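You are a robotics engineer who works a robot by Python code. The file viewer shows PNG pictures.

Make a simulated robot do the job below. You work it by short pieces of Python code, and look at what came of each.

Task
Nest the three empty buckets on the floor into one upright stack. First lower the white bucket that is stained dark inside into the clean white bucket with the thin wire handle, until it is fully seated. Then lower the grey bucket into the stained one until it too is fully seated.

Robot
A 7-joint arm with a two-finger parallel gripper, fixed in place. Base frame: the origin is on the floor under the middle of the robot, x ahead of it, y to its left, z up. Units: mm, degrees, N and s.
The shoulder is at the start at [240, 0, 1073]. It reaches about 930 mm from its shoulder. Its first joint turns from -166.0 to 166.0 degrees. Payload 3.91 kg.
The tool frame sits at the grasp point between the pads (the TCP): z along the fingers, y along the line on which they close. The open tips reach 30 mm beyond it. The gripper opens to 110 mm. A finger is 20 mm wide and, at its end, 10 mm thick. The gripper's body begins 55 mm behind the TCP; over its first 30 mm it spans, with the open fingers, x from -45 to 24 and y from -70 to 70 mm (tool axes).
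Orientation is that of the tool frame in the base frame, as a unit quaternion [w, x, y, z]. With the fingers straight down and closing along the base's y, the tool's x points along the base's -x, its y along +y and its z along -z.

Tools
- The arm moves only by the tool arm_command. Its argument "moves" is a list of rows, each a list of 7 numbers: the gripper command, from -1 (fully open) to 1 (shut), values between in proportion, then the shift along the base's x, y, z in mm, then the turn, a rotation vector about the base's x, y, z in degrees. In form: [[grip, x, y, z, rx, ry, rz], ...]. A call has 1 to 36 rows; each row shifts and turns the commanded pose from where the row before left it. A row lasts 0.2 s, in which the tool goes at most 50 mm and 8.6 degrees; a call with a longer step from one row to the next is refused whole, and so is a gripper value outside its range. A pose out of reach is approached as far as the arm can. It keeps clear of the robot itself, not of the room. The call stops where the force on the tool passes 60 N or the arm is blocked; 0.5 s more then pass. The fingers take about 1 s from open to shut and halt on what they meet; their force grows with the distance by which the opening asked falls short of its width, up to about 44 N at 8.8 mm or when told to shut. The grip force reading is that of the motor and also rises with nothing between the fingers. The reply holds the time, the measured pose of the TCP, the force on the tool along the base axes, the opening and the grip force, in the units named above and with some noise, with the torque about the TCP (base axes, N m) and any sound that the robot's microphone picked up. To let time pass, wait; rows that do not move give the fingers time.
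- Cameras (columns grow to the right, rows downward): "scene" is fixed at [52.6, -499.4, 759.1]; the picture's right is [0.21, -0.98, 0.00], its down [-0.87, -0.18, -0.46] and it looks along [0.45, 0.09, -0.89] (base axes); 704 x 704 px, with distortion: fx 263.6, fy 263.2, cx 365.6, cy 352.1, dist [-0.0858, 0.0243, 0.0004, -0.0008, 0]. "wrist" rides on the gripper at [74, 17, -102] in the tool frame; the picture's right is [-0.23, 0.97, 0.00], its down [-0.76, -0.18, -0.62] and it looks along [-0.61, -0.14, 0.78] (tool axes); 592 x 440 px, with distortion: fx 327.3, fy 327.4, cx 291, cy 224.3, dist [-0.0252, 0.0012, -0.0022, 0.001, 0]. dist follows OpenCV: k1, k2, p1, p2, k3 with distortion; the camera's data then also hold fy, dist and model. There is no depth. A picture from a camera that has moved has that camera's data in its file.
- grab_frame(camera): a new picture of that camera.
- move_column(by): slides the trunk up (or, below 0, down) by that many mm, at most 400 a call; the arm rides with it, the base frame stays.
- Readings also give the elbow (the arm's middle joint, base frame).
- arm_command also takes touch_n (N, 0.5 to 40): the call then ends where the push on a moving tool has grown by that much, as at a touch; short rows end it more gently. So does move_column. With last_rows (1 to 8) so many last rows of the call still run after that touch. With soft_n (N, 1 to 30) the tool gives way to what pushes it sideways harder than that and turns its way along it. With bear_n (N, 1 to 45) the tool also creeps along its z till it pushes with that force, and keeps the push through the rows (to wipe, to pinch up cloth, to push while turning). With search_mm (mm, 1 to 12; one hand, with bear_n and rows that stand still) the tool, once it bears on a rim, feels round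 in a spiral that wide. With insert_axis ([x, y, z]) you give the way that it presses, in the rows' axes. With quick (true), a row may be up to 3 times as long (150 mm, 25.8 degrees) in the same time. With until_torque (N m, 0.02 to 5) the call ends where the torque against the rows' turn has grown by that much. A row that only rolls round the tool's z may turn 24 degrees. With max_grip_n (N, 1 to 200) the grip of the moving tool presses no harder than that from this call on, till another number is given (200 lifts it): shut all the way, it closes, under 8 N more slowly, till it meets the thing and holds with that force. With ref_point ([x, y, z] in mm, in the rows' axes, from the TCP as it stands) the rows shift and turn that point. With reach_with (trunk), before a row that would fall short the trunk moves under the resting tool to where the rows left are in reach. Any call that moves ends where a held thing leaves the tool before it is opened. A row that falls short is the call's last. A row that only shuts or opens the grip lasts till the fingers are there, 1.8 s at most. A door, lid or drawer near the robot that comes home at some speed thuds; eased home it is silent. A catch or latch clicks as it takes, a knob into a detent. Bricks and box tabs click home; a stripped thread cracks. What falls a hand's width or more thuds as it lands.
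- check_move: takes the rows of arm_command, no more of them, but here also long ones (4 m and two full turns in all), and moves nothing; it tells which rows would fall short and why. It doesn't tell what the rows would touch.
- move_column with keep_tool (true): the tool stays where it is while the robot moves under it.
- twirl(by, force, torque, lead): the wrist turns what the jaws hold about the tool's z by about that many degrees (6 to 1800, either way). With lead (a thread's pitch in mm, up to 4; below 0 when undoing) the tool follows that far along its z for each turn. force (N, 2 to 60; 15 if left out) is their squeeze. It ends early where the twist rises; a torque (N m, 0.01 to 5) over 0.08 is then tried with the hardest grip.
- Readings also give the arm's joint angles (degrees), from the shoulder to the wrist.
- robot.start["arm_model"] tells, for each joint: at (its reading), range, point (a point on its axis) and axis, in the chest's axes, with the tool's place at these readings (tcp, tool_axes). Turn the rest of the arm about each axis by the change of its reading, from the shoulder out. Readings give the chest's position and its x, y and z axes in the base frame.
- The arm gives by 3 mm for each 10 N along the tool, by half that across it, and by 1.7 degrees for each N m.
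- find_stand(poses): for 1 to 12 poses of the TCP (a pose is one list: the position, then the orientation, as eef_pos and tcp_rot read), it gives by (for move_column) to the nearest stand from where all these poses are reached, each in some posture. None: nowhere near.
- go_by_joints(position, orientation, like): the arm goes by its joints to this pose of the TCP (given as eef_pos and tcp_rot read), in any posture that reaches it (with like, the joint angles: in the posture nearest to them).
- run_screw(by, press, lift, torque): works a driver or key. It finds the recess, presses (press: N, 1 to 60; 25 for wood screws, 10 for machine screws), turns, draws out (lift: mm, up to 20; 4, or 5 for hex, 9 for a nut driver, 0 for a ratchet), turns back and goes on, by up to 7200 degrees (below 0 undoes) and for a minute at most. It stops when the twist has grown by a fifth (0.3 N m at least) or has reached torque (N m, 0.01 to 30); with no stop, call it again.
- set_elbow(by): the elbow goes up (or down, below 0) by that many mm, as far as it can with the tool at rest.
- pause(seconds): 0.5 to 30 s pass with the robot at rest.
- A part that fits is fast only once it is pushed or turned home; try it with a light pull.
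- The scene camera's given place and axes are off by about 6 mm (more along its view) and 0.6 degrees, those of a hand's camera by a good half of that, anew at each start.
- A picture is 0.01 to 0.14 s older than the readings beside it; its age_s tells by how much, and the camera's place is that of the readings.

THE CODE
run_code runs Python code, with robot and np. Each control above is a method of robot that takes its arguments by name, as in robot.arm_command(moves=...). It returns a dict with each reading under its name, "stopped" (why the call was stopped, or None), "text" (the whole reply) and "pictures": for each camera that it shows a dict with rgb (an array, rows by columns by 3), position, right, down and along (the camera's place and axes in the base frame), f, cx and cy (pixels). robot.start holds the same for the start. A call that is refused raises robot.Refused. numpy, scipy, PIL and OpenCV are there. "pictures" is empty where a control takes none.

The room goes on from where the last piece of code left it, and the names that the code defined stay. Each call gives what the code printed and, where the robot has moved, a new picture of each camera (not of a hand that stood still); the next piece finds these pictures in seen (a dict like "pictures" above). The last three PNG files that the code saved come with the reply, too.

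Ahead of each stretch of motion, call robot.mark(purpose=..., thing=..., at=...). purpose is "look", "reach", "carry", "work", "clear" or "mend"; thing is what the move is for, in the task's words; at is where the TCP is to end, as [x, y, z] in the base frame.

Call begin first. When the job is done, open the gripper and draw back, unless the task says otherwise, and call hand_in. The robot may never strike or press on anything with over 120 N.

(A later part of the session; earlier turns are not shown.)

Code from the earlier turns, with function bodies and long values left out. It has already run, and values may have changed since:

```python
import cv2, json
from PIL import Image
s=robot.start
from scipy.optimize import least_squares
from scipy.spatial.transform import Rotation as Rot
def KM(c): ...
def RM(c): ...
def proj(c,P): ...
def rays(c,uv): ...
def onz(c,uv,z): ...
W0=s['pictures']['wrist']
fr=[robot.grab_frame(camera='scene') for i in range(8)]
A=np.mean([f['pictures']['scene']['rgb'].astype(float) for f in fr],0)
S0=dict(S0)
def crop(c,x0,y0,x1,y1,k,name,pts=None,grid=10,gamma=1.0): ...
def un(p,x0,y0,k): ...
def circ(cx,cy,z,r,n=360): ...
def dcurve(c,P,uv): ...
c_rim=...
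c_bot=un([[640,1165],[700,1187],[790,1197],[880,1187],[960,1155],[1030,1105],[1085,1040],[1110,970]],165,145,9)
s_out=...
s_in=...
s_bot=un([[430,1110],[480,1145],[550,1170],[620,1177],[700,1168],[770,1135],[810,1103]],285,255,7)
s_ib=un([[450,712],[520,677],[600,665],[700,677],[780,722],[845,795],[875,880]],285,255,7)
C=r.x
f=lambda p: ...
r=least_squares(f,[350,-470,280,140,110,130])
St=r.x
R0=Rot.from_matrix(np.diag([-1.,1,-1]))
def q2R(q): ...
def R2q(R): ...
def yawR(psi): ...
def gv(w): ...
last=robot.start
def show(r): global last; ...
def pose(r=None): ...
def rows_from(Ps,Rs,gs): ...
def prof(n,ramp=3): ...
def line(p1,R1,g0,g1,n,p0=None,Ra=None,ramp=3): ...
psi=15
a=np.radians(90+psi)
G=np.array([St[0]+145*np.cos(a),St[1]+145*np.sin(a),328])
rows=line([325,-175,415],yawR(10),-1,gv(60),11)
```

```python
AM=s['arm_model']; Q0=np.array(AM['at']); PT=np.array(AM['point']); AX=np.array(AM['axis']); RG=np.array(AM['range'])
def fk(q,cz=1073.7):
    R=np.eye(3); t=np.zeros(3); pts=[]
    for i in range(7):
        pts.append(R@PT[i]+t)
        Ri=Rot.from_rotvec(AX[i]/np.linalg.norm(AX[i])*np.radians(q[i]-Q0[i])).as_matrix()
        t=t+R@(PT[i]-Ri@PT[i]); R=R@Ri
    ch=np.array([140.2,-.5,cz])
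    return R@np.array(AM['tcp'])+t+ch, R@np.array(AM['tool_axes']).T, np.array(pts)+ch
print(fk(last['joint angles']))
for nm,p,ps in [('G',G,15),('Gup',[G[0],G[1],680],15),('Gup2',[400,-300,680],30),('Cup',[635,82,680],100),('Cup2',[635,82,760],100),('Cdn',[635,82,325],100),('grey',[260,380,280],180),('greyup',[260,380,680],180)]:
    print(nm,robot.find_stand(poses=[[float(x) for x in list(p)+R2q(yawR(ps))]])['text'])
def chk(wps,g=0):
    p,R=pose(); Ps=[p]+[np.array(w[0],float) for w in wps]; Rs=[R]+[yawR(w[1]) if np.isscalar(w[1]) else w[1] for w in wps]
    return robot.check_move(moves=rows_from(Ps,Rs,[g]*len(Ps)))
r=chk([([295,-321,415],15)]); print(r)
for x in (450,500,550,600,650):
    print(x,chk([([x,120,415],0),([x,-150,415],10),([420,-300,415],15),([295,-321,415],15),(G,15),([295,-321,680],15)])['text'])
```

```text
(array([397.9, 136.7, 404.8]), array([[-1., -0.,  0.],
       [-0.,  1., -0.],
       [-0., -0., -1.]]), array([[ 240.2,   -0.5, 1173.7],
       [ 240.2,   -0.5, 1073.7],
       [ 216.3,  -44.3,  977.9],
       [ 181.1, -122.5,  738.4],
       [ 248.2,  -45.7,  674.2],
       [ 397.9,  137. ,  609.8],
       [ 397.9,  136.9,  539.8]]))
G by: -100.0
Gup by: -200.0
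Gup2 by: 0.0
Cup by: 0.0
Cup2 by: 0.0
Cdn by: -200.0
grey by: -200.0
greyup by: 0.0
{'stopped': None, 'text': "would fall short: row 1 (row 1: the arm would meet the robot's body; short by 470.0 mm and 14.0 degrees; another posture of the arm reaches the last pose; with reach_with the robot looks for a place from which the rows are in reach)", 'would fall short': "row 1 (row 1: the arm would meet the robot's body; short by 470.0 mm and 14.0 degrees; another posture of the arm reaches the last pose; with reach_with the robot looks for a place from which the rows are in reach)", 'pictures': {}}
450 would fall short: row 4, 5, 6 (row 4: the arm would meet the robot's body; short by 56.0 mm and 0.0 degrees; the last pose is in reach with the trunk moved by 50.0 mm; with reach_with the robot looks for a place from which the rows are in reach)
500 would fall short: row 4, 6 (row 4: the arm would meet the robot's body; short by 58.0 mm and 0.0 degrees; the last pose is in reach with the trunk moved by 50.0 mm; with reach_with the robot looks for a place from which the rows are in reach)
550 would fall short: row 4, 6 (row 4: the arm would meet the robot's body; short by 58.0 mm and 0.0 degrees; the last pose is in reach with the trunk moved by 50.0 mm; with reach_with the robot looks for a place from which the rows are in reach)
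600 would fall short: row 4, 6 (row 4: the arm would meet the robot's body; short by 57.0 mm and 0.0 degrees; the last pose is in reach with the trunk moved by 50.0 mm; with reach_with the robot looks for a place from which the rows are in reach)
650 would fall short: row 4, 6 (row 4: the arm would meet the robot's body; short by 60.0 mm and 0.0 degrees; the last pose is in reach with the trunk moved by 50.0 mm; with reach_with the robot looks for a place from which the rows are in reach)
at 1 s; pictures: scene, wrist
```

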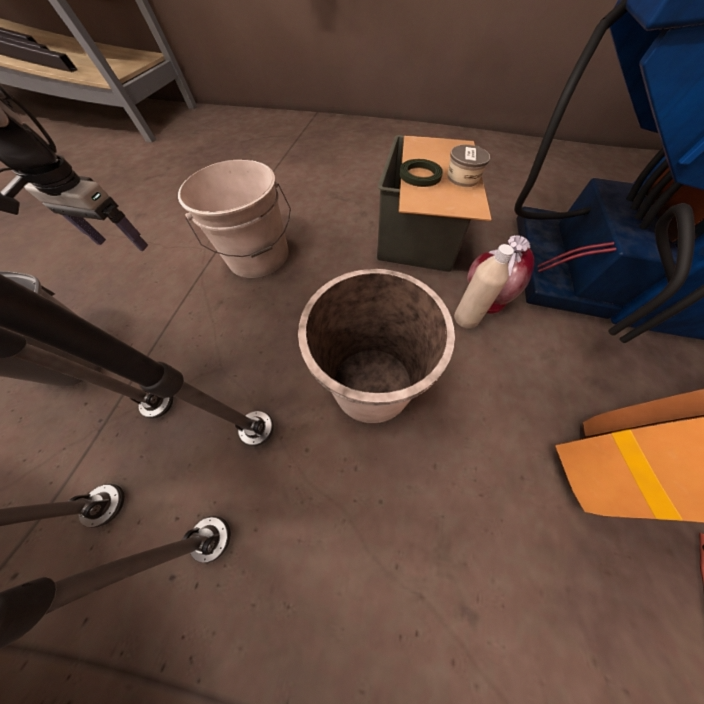

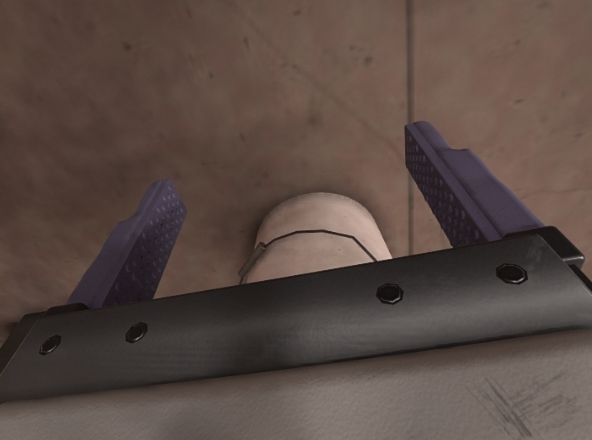

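```python
def gp(c,phi,z,r=145): a=np.radians(phi); return np.array([c[0]+r*np.cos(a),c[1]+r*np.sin(a),z])
Cc=np.array([778,107])
for phi in (95,85,75,60,45):
  for phi2 in (190,160):
    w=[([450,60,415],(phi-90)*.2),([460,-120,415],(phi-90)*.6),(gp(St,phi,415),phi-90),(gp(St,phi,300),phi-90),(gp(St,phi,500),phi-90),(gp(St,phi,600),phi-90),(gp(St,phi,680),phi-90),
       ((gp(St,phi,690)+gp(Cc,phi2,690))/2,(phi+phi2)/2-90),(gp(Cc,phi2,690),phi2-90),(gp(Cc,phi2,500),phi2-90),(gp(Cc,phi2,320),phi2-90)]
    print(phi,phi2,chk(w)['text'])
```

```text
95 190 would fall short: row 3, 5, 6, 7, 8, 9, 10 (row 3: the arm would meet the robot's body; short by 48.0 mm and 0.0 degrees; another posture of the arm reaches the last pose; with reach_with the robot looks for a place from which the rows are in reach)
95 160 would fall short: row 3, 5, 6, 7, 8, 9, 10, 11 (row 3: the arm would meet the robot's body; short by 48.0 mm and 0.0 degrees; another posture of the arm reaches the last pose; with reach_with the robot looks for a place from which the rows are in reach)
85 190 would fall short: row 5, 6, 7, 8, 9, 10 (row 5: the arm would meet the robot's body; short by 90.0 mm and 0.0 degrees; another posture of the arm reaches the last pose; with reach_with the robot looks for a place from which the rows are in reach)
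85 160 would fall short: row 5, 6, 7, 8, 9, 10, 11 (row 5: the arm would meet the robot's body; short by 90.0 mm and 0.0 degrees; another posture of the arm reaches the last pose; with reach_with the robot looks for a place from which the rows are in reach)
75 190 would fall short: row 5, 6, 7, 8, 9 (row 5: the arm would meet the robot's body; short by 67.0 mm and 0.0 degrees; another posture of the arm reaches the last pose; with reach_with the robot looks for a place from which the rows are in reach)
75 160 would fall short: row 5, 6, 7, 8, 9, 11 (row 5: the arm would meet the robot's body; short by 67.0 mm and 0.0 degrees; another posture of the arm reaches the last pose; with reach_with the robot looks for a place from which the rows are in reach)
60 190 would fall short: row 5, 6, 7, 8, 9 (row 5: the arm would meet the robot's body; short by 25.0 mm and 0.0 degrees; another posture of the arm reaches the last pose; with reach_with the robot looks for a place from which the rows are in reach)
60 160 would fall short: row 5, 6, 7, 8, 9, 11 (row 5: the arm would meet the robot's body; short by 25.0 mm and 0.0 degrees; another posture of the arm reaches the last pose; with reach_with the robot looks for a place from which the rows are in reach)
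45 190 would fall short: row 6, 7, 8, 9 (row 6: the arm would meet the robot's body; short by 72.0 mm and 0.0 degrees; another posture of the arm reaches the last pose; with reach_with the robot looks for a place from which the rows are in reach)
45 160 would fall short: row 6, 7, 8, 9, 11 (row 6: the arm would meet the robot's body; short by 72.0 mm and 0.0 degrees; another posture of the arm reaches the last pose; with reach_with the robot looks for a place from which the rows are in reach)
at 1 s; pictures: scene, wrist
```

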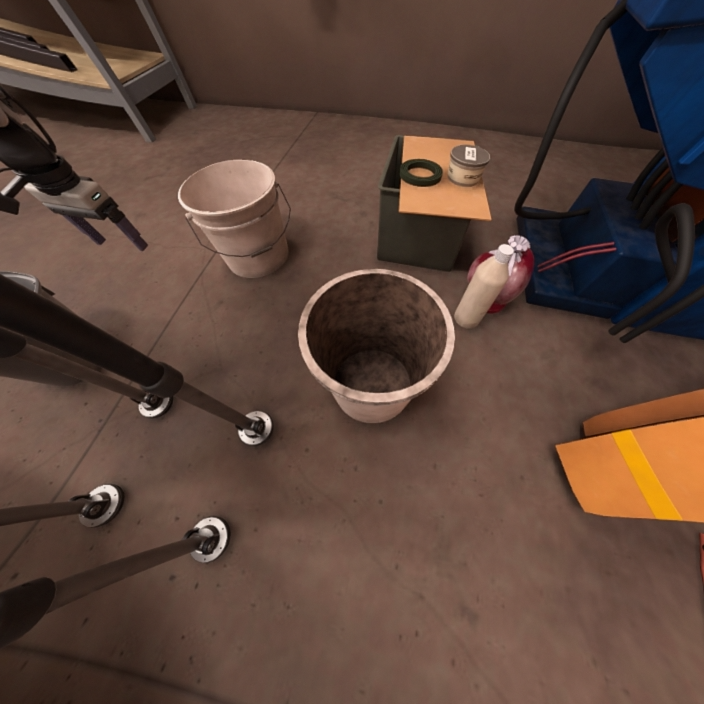

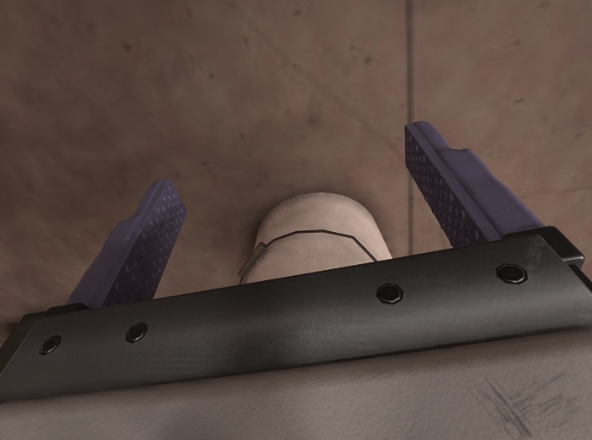

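```python
# bin height from its front-left vertical edge
b=onz(S0,[[378,259]],0)[0]
for z in (260,280,300,320): print(z,onz(S0,[[379.5,187.5],[399,211],[491,219.5],[404,136]],z).tolist())
for phi in (85,75,65):
  for mid in ([450,-260,500],[480,-230,520],[430,-300,480]):
    phi2=185
    w=[([450,60,415],(phi-90)*.2),([460,-120,415],(phi-90)*.6),(gp(St,phi,400),phi-90),(gp(St,phi,325),phi-90),(gp(St,phi,390),phi-90),(mid,phi-90+25),([560,-130,660],phi-90+55),
       (gp(Cc,phi2,680),phi2-90),(gp(Cc,phi2,500),phi2-90),(gp(Cc,phi2,320),phi2-90)]
    print(phi,mid,chk(w)['text'])
```

```text
260 [[912.6571711146162, -365.3691102808474, 260.0], [799.8133083723811, -446.298547047209, 260.0], [827.0348605263734, -725.8821336847798, 260.0], [1305.018224086554, -395.68564400859213, 259.99999999999994]]
280 [[878.1928484893059, -370.7400134953997, 280.0], [769.8708796658141, -448.4264353642914, 280.0], [796.0016062476167, -716.8065122187497, 280.0], [1254.8311584048647, -399.8416991474985, 280.00000000000006]]
300 [[843.7285258639957, -376.110916709952, 300.0], [739.928450959247, -450.5543236813738, 300.0], [764.96835196886, -707.7308907527197, 300.0], [1204.6440927231754, -403.99775428640487, 300.0]]
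320 [[809.2642032386856, -381.4818199245043, 320.0], [709.98602225268, -452.6822119984562, 320.0], [733.9350976901034, -698.6552692866896, 320.0], [1154.4570270414863, -408.1538094253112, 320.0]]
85 [450, -260, 500] every row is in reach
85 [480, -230, 520] every row is in reach
85 [430, -300, 480] every row is in reach
75 [450, -260, 500] every row is in reach
75 [480, -230, 520] every row is in reach
75 [430, -300, 480] every row is in reach
65 [450, -260, 500] every row is in reach
65 [480, -230, 520] every row is in reach
65 [430, -300, 480] every row is in reach
at 1 s; pictures: scene, wrist
```

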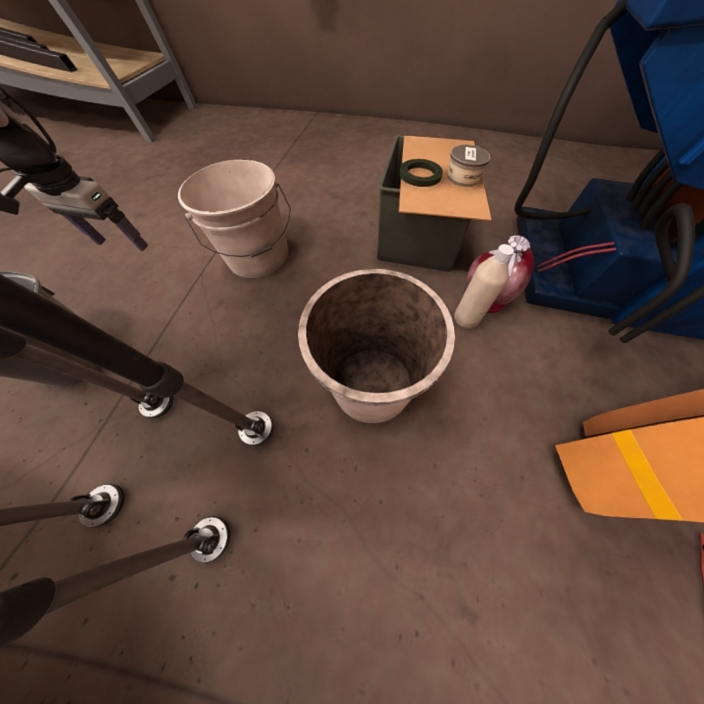

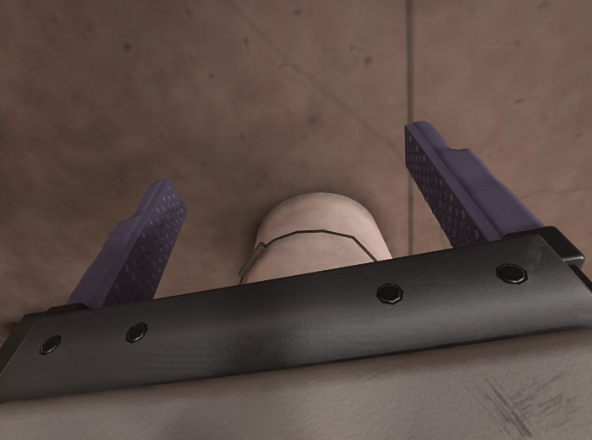

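```python
from scipy.interpolate import PchipInterpolator, CubicSpline
def spline(wps,g0,g1,step=40,astep=7,ramp=3,start=None,kind='pchip',gfrac=1.0):
    p0,Ra=start or pose()
    Ps=np.array([p0]+[np.array(w[0],float) for w in wps]); Rs=[Ra]+[yawR(w[1]) if np.isscalar(w[1]) else w[1] for w in wps]
    E=np.array([(R*R0.inv()).as_euler('ZYX') for R in Rs]); E[:,0]=np.unwrap(E[:,0]); E=np.degrees(E)
    X=np.c_[Ps,E]
    def L(X): d=np.diff(X,axis=0); return np.maximum(np.linalg.norm(d[:,:3],axis=1)/step,np.linalg.norm(d[:,3:],axis=1)/astep)
    u=np.r_[0,np.cumsum(L(X))]
    f=(PchipInterpolator if kind=='pchip' else CubicSpline)(u,X)
    uu=np.linspace(0,u[-1],600); l=np.r_[0,np.cumsum(L(f(uu)))]
    n=1
    while np.diff(prof(n,ramp)).max()*l[-1]>1: n+=1
    Y=f(np.interp(prof(n,ramp)*l[-1],l,uu))
    global PATH; PATH=Y
    return rows_from(list(Y[:,:3]),[Rot.from_euler('ZYX',e,degrees=True)*R0 for e in Y[:,3:]],g0+(g1-g0)*np.clip(np.linspace(0,1,n+1)/gfrac,0,1))
def go(rows,**kw):
    c=robot.check_move(moves=rows)['text']
    if 'every row is in reach' not in c: print('NOT MOVED:',c); return False
    show(robot.arm_command(moves=rows,**kw)); return last['stopped'] is None and 'out of reach' not in last['text']
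def snap(cam,n=4):
    fr=[robot.grab_frame(camera=cam)['pictures'][cam] for i in range(n)]
    c=dict(fr[-1]); c['rgb']=np.mean([f['rgb'].astype(float) for f in fr[1:]],0).round().astype(np.uint8); c['tcp']=pose(); return c
G=gp(St,75,328)
robot.mark(purpose='reach',thing='white bucket that is stained dark inside',at=[float(x) for x in G])
rows=spline([([450,60,412],-3),([460,-100,415],-9),([432,-195,412],-13)],gv(104),gv(60),kind='cubic')
print(len(rows)); 
if go(rows):
    W1=snap('wrist'); S1=snap('scene')
    crop(W1,0,0,592,440,2,'a.png',[proj(W1,circ(St[0],St[1],St[2],St[3])),proj(W1,circ(St[0],St[1],0,St[4])),proj(W1,circ(St[0],St[1],St[2],St[5])),proj(W1,circ(C[0],C[1],0,C[4]))],grid=20)
```

```text
12
t: 3.5
eef_pos: [431.4, -195.9, 411.0]
tcp_rot: [-0.001, 0.113, 0.994, 0.001]
ft_force: [-1.1, -1.0, -0.3]
torque: [0.03, 0.01, -0.03]
grip_width: 60.0
finger_force: 0.0
joint angles: [-67.0, -53.8, 39.7, 96.3, 38.4, -56.4, 30.4]
elbow: [153.8, -261.1, 838.1]
joints allow a turn about the tool's z of: [0.0, -220.0]
trunk travel left (down, up): [-588.0, 94.0]
chest position: [140.2, -0.5, 1073.9]
chest axes: [[1.0, 0.0, 0.0], [0.0, 1.0, 0.0], [0.0, 0.0, 1.0]]
at 4 s; pictures: scene, wrist, a.png
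```

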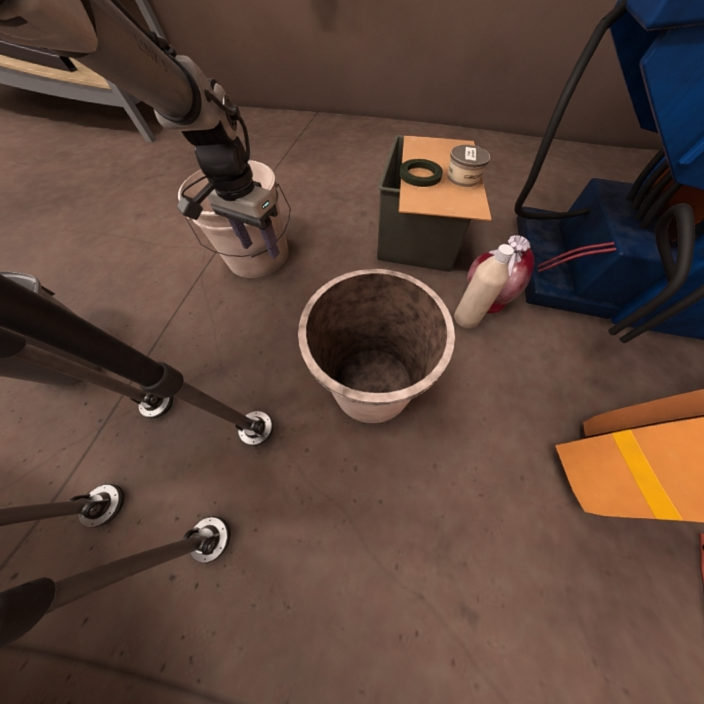

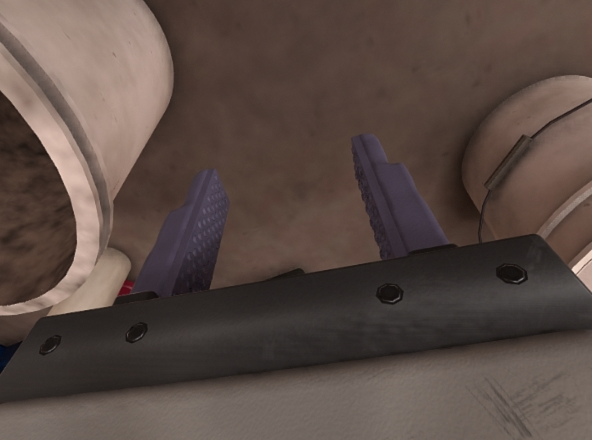

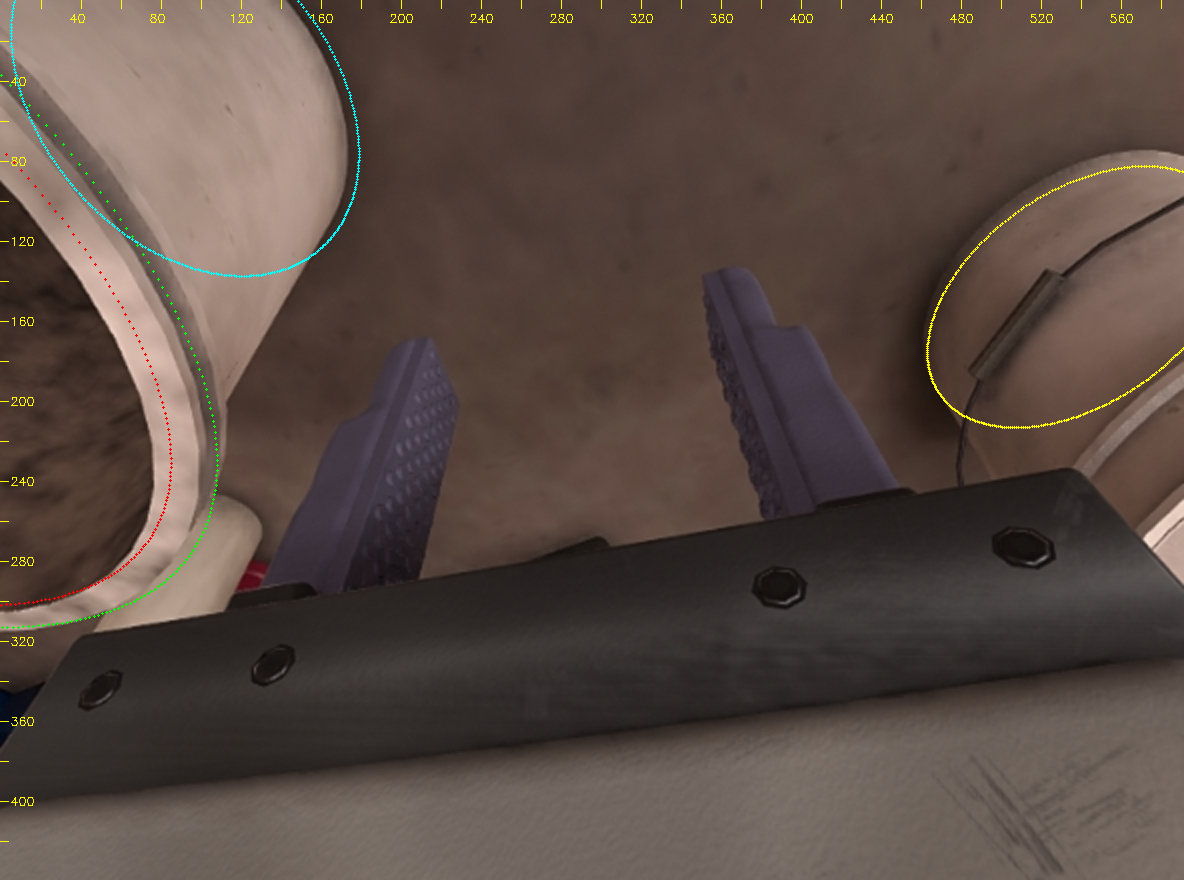

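```python
crop(W1,0,0,200,330,4,'a.png')
crop(W1,440,60,592,300,6,'b.png')
crop(S1,170,150,300,280,9,'c.png',[proj(S1,pose()[0]+pose()[1].apply([[x,y,30] for x in (-10,10) for y in (-40,-30,30,40)]))],gamma=.7)
```

```text
at 4 s; pictures: a.png, b.png, c.png
```

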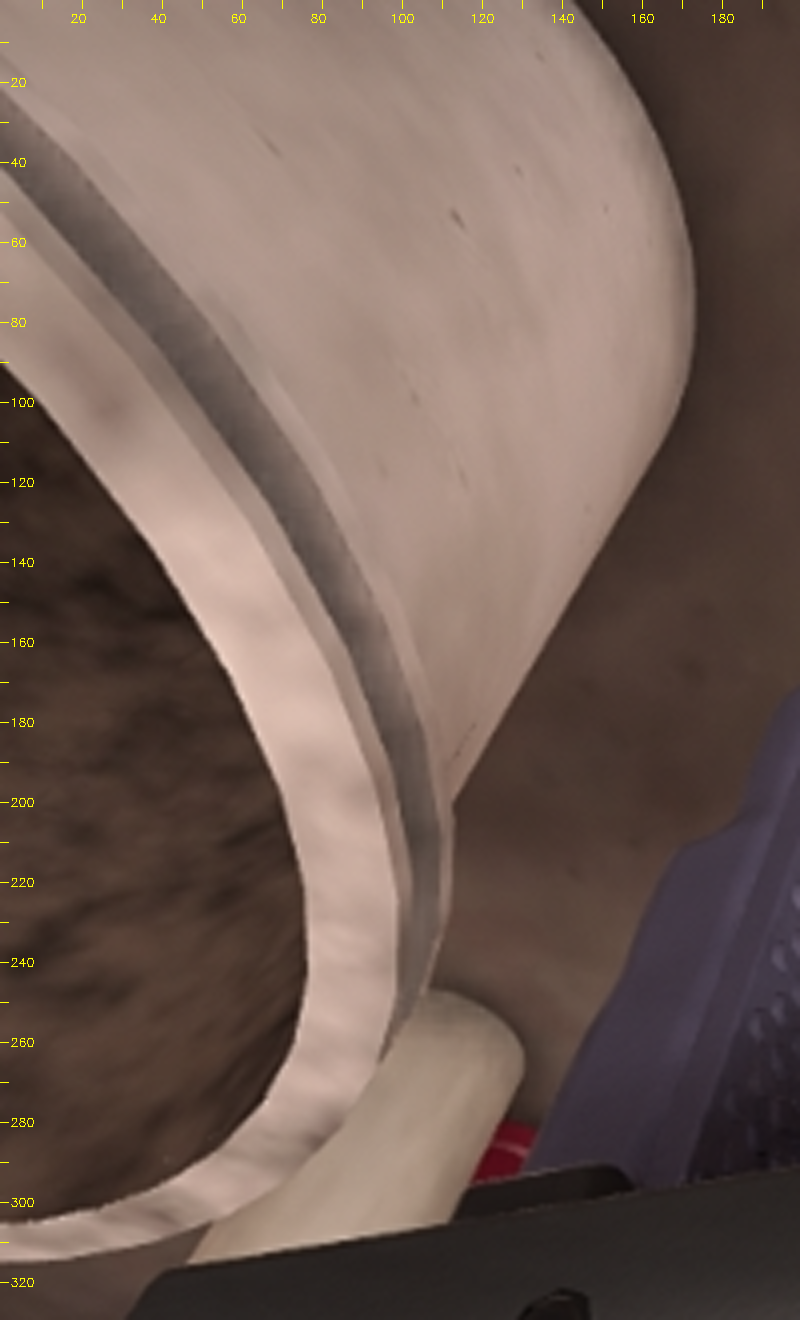

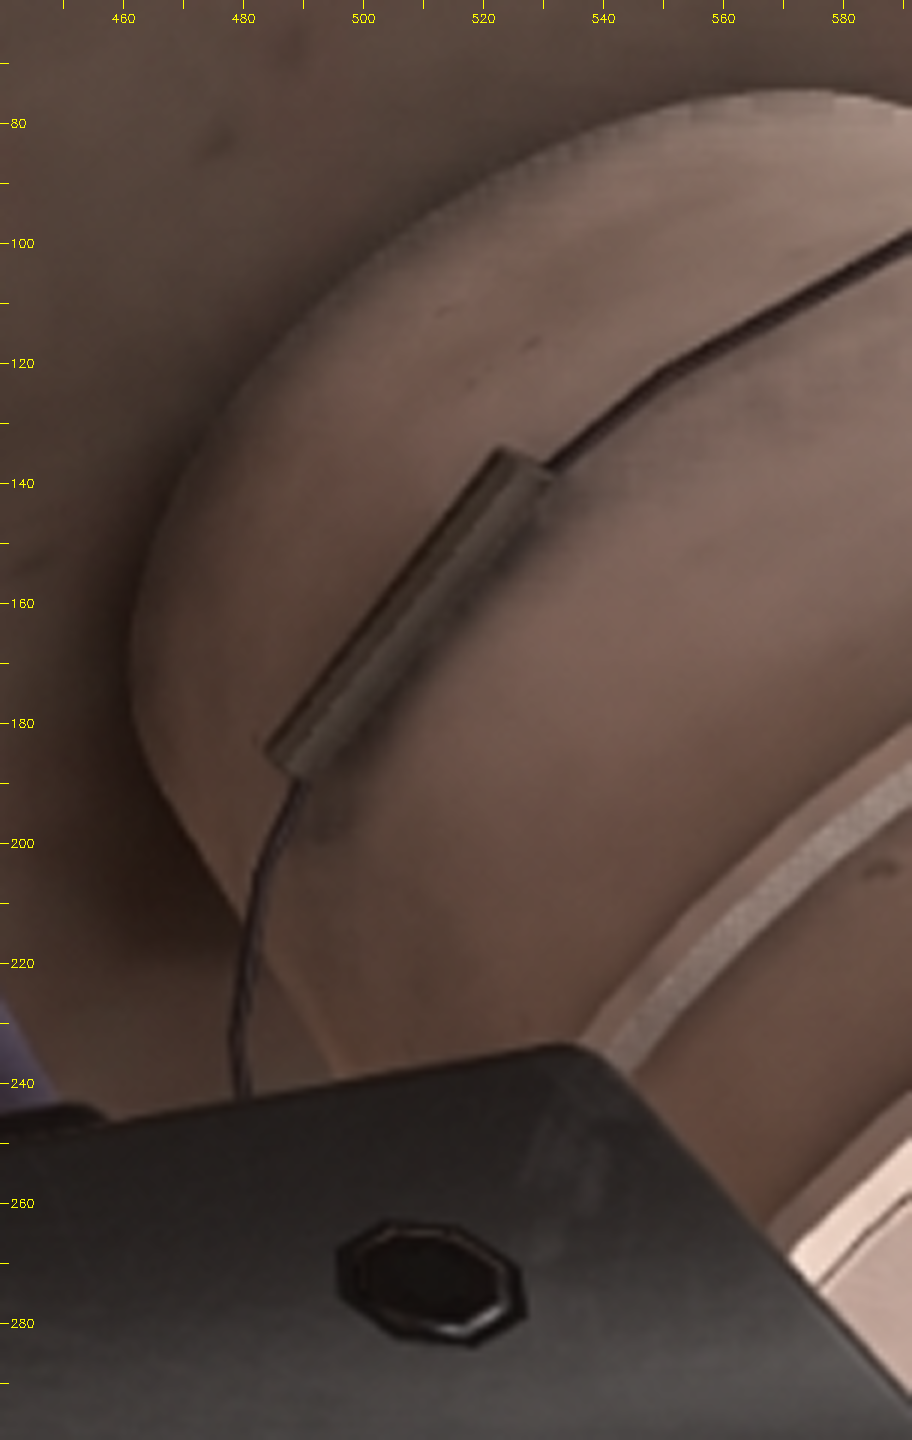

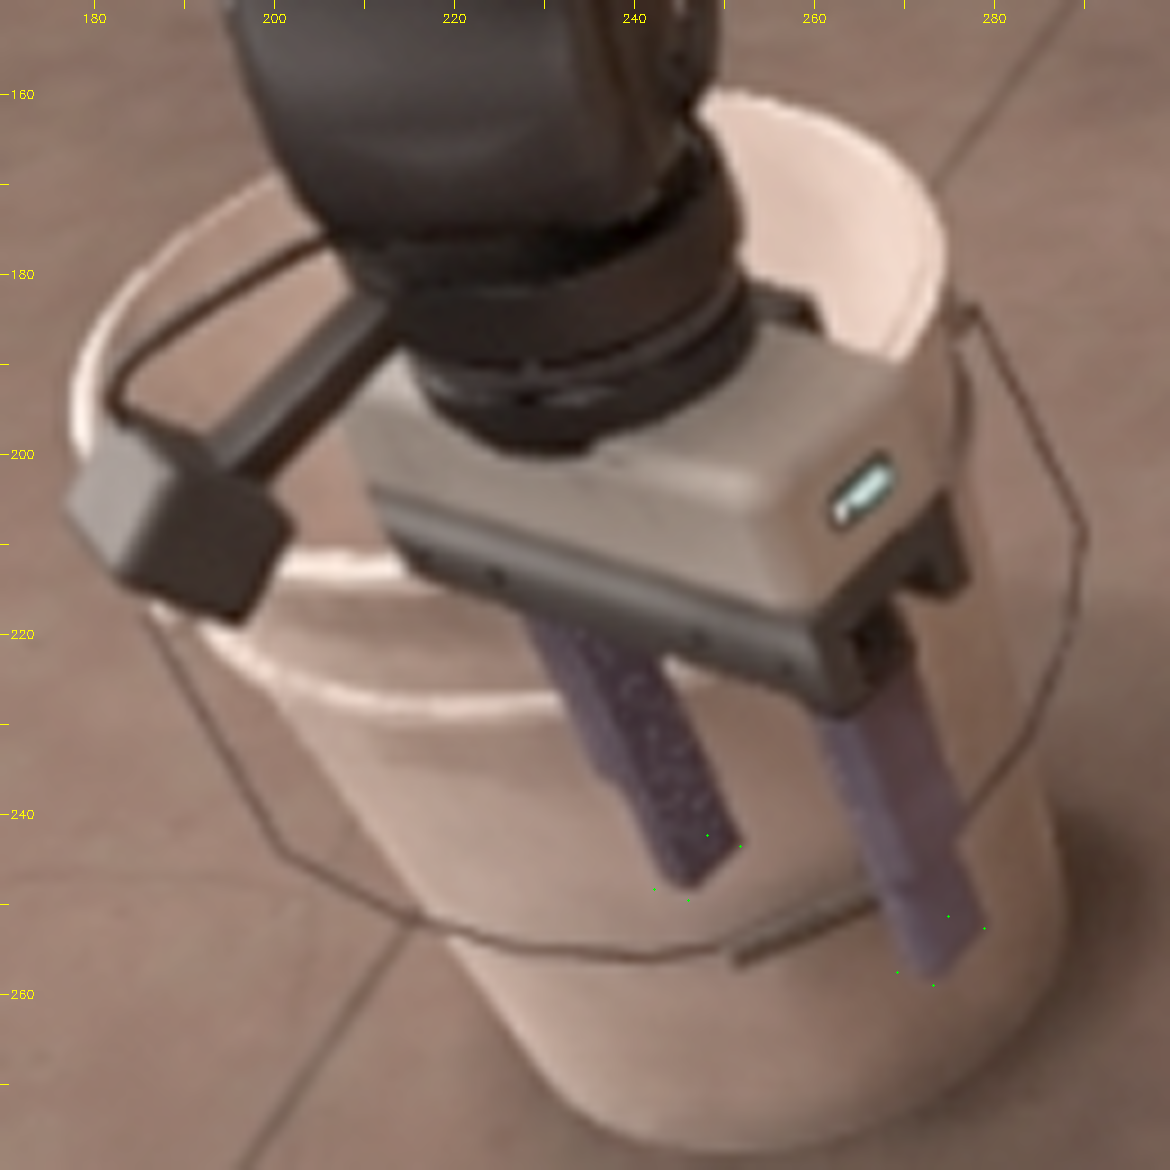

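```python
def adj(c,d):
    # d: 3 shift (camera axes, mm), 3 rot (camera axes, deg)
    M=RM(c); U,_,V=np.linalg.svd(M); M=U@V
    o=dict(c); o['position']=c['position']+np.array(d[:3])@M
    M2=Rot.from_rotvec(np.radians(d[3:6])).as_matrix()@M
    o['right'],o['down'],o['along']=M2; return o
w1_in=un([[0,360],[45,402],[100,470],[155,550],[225,665],[280,795],[303,900],[307,970],[295,1045],[262,1107],[213,1156],[150,1192],[70,1215],[5,1223]],0,0,4)
w1_out=un([[0,205],[75,292],[150,385],[250,522],[325,660],[378,795],[397,910],[394,1010],[378,1068],[340,1132],[280,1188],[210,1223],[100,1253],[5,1263]],0,0,4)
w1_lipb=un([[0,165],[100,275],[185,378],[270,510],[345,645],[395,785],[411,900]],0,0,4)
w1_ribt=un([[0,88],[90,180],[210,322],[320,495],[395,660],[432,780],[441,880]],0,0,4)
w1_ribb=un([[335,478],[405,620],[453,815],[451,900]],0,0,4)
w1_sb=un([[577,2],[625,70],[665,150],[690,240],[696,300],[690,370]],0,0,4)
w1_cb=un([[905,105],[800,89],[700,98],[600,127],[500,172],[400,233],[300,314],[210,420],[152,540],[131,650]],440,60,6)
w1_co=un([[792,1248],[850,1190],[910,1139]],440,60,6)
w1_ci=un([[822,1283],[865,1237],[910,1196]],440,60,6)
w0_cb=un([[385,365],[430,310],[500,258],[590,224],[690,212],[780,223],[860,256],[920,305],[950,350]],180,150,5)
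tipS=un([[740,846],[984,928],[934,982],[688,893]],170,150,9)
tipP=S1['tcp'][0]+S1['tcp'][1].apply([[-10,30,30],[-9,-39,30],[9,-39,30],[10,30,30]])
def res(p):
    sc=adj(S0,p[:6]); w0=adj(W0,p[6:12]); w1=adj(W1,p[6:12]); c=p[12:18]; t=p[18:27]
    return np.r_[p[:3]/[4,4,6],p[3:6]/.4,p[6:9]/2.5,p[9:12]/.3,
      dcurve(sc,circ(c[0],c[1],c[2],c[3]),c_rim)/.5,dcurve(sc,circ(c[0],c[1],0,c[4]),c_bot)/.5,
      dcurve(w1,circ(c[0],c[1],0,c[4]),w1_cb)/.7,dcurve(w0,circ(c[0],c[1],0,c[4]),w0_cb)/.7,
      dcurve(w1,circ(c[0],c[1],c[2],c[3]),w1_co)/.7,dcurve(w1,circ(c[0],c[1],c[2],c[5]),w1_ci)/.7,
      dcurve(sc,circ(t[0],t[1],t[2],t[3]),s_out)/.5,dcurve(sc,circ(t[0],t[1],t[2],t[5]),s_in)/.5,dcurve(sc,circ(t[0],t[1],0,t[4]),s_bot)/.5,
      dcurve(w1,circ(t[0],t[1],t[2],t[3]),w1_out)/.7,dcurve(w1,circ(t[0],t[1],t[2],t[5]),w1_in)/.7,dcurve(w1,circ(t[0],t[1],0,t[4]),w1_sb)/.7,
      dcurve(w1,circ(t[0],t[1],t[2]-t[6],t[3]),w1_lipb),dcurve(w1,circ(t[0],t[1],t[2]-t[7],t[3]),w1_ribt),dcurve(w1,circ(t[0],t[1],t[2]-t[8],t[3]),w1_ribb),
      (proj(sc,tipP)-tipS).ravel()/1.]
r=least_squares(res,np.r_[np.zeros(12),C,144,St,4,18,22]); B=r.x; sd=np.sqrt(np.diag(np.linalg.inv(r.jac.T@r.jac)))
with np.printoptions(precision=2): print(B[:6],B[6:12]); print('clean',B[12:18],sd[12:18]); print('stained',B[18:],sd[18:]); print(np.sqrt((r.fun**2).mean()),np.abs(r.fun).max(),r.fun[-8:])
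```

```text
[ 0.79  0.5  -5.09  0.12 -0.07  0.16] [ 0.67  0.81  1.41  0.15 -0.1  -0.71]
clean [781.48 107.66 296.87 154.11 124.61 143.4 ] [1.93 1.81 1.23 0.74 0.93 1.11]
stained [ 330.44 -463.69  328.14  153.82  119.78  137.74    6.25   18.35   24.15] [1.51 1.77 1.22 1.01 1.38 0.92 0.43 0.48 0.75]
0.6811927156721064 2.3534121111427773 [ 0.48 -0.25 -0.44 -0.08  0.14 -0.44  0.51  0.47]
at 4 s; pictures: none, as the robot has not moved
```

```python
Cc=B[12:14].copy(); Sc=B[18:20].copy(); SH=B[20]; CH=B[14]
def gR(psi,t): return yawR(psi)*Rot.from_euler('x',t,degrees=True)
G=gp(Sc,75,329,146.5)
robot.mark(purpose='reach',thing='white bucket that is stained dark inside',at=[float(x) for x in G])
rows=spline([([385,-295,402],gR(-15,3)),(gp(Sc,75,368,149),gR(-15,3.6)),(G,gR(-15,3.6))],gv(60),gv(50),step=32)
print(PATH)
if go(rows):
    W2=snap('wrist'); S2=snap('scene'); w=adj(W2,B[6:12])
    crop(W2,0,0,592,440,2,'a.png',[proj(w,circ(*Sc,SH,B[21])),proj(w,circ(*Sc,SH,B[23]))],grid=20)
    crop(S2,250,200,400,350,8,'b.png',gamma=.7)
```

```text
[[ 431.4 -195.9  411.   -13.     0.1    0.1]
 [ 428.7 -202.5  411.   -13.2    0.1   -0.1]
 [ 422.  -218.5  410.7  -13.6    0.1   -0.7]
 [ 410.9 -243.7  409.5  -14.2    0.    -1.5]
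 [ 397.7 -271.3  406.6  -14.8    0.    -2.3]
 [ 383.4 -297.7  401.   -15.    -0.    -3.1]
 [ 371.4 -315.8  380.   -15.    -0.    -3.5]
 [ 368.6 -321.2  353.5  -15.     0.    -3.6]
 [ 368.4 -322.1  336.1  -15.     0.    -3.6]
 [ 368.4 -322.2  329.   -15.     0.    -3.6]]
t: 6.0
eef_pos: [368.1, -322.8, 329.1]
tcp_rot: [-0.003, 0.13, 0.991, -0.03]
ft_force: [-0.7, 1.4, -1.4]
torque: [-0.01, 0.03, 0.02]
grip_width: 49.6
finger_force: 0.8
joint angles: [-68.4, -50.7, 41.7, 68.1, 48.8, -39.9, 11.1]
elbow: [163.7, -254.8, 823.5]
joints allow a turn about the tool's z of: [0.0, -360.0]
trunk travel left (down, up): [-588.0, 94.0]
chest position: [140.2, -0.5, 1073.2]
chest axes: [[1.0, 0.0, -0.0001], [0.0, 1.0, 0.0], [0.0001, 0.0, 1.0]]
at 6 s; pictures: scene, wrist, a.png, b.png
```

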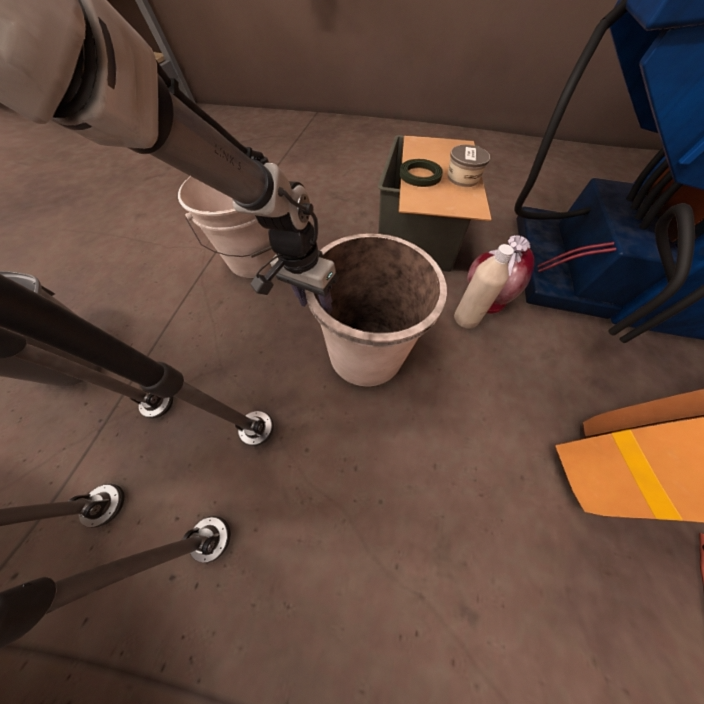

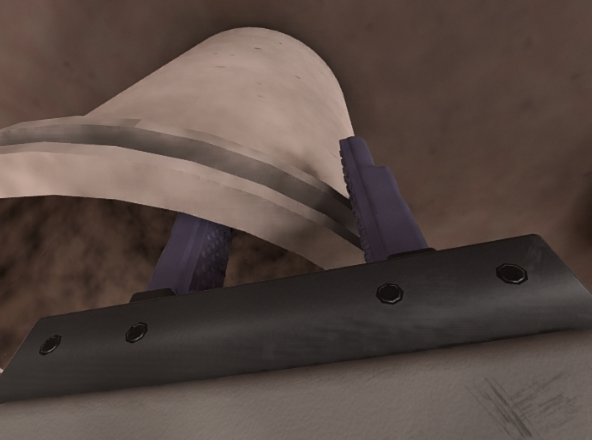

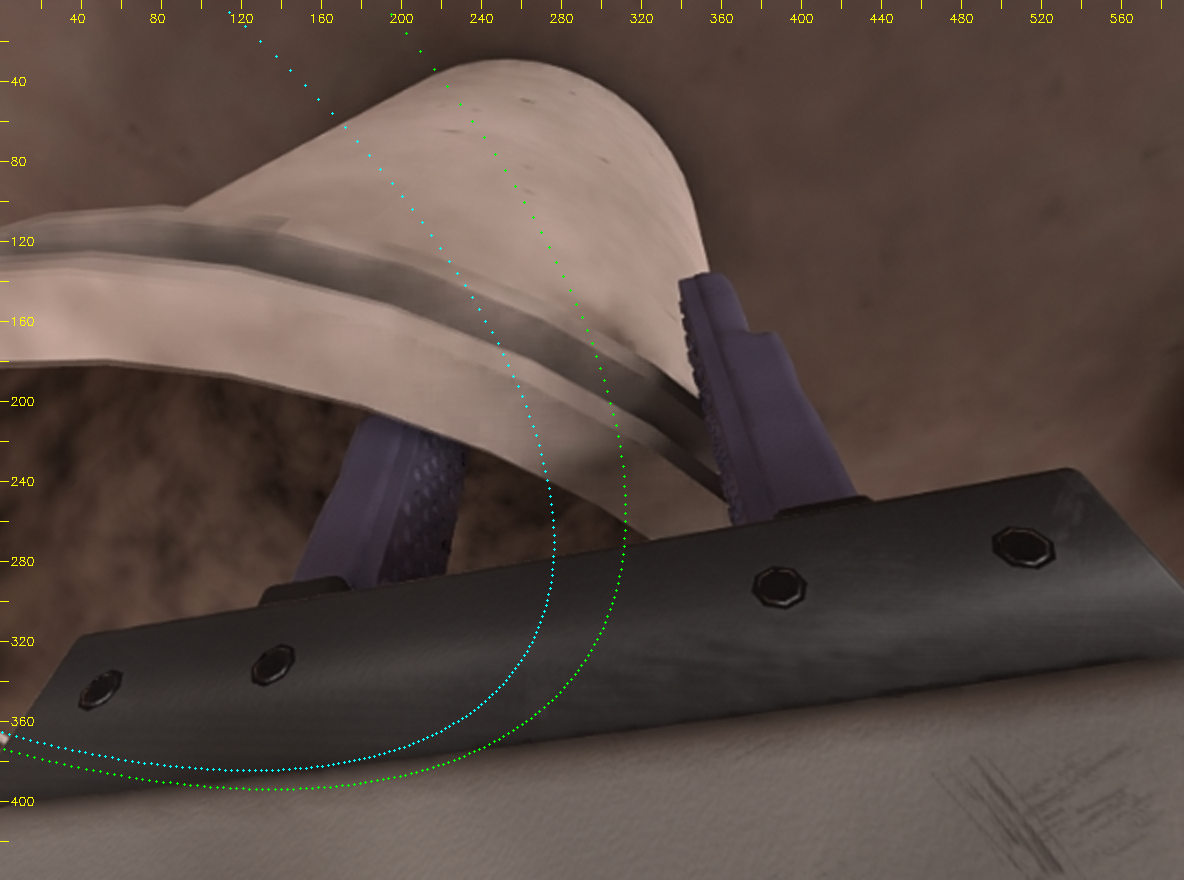

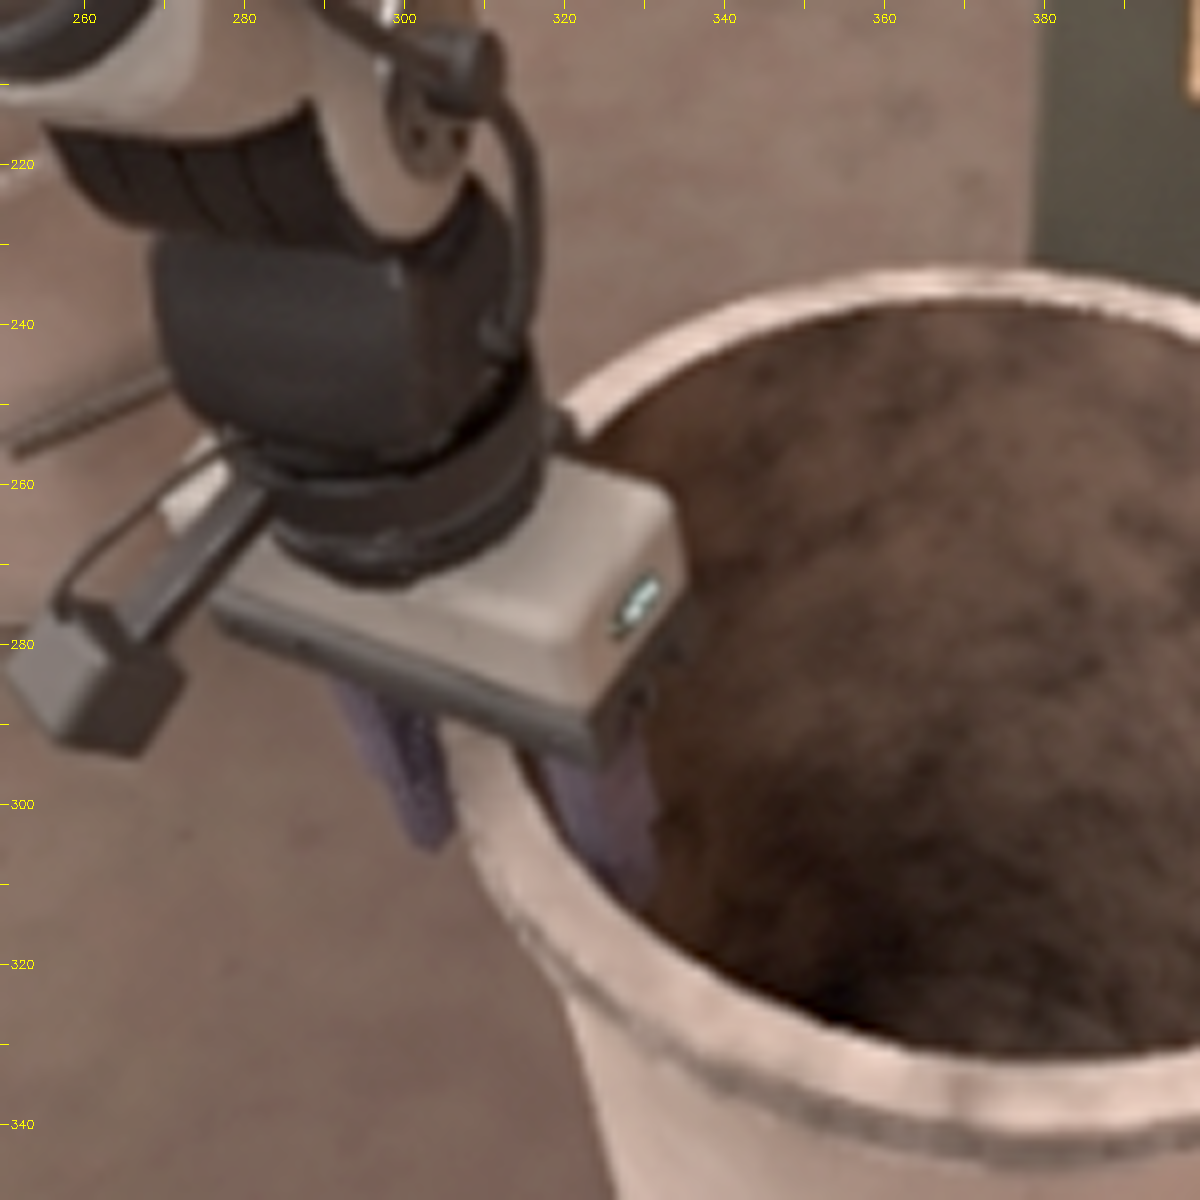

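```python
S2b=snap('scene')
print(np.abs(S2b['rgb'].astype(float)-S2['rgb'])[230:390,300:450].mean())
crop(S2b,290,220,460,395,7,'a.png')
d=np.abs(S2b['rgb'].astype(float)-S0['rgb']).mean(2)
Image.fromarray(np.clip(d*5,0,255).astype(np.uint8)).save('b.png')
crop(W2,0,0,400,300,3,'c.png')
```

```text
0.4872222222222222
at 6 s; pictures: a.png, b.png, c.png
```

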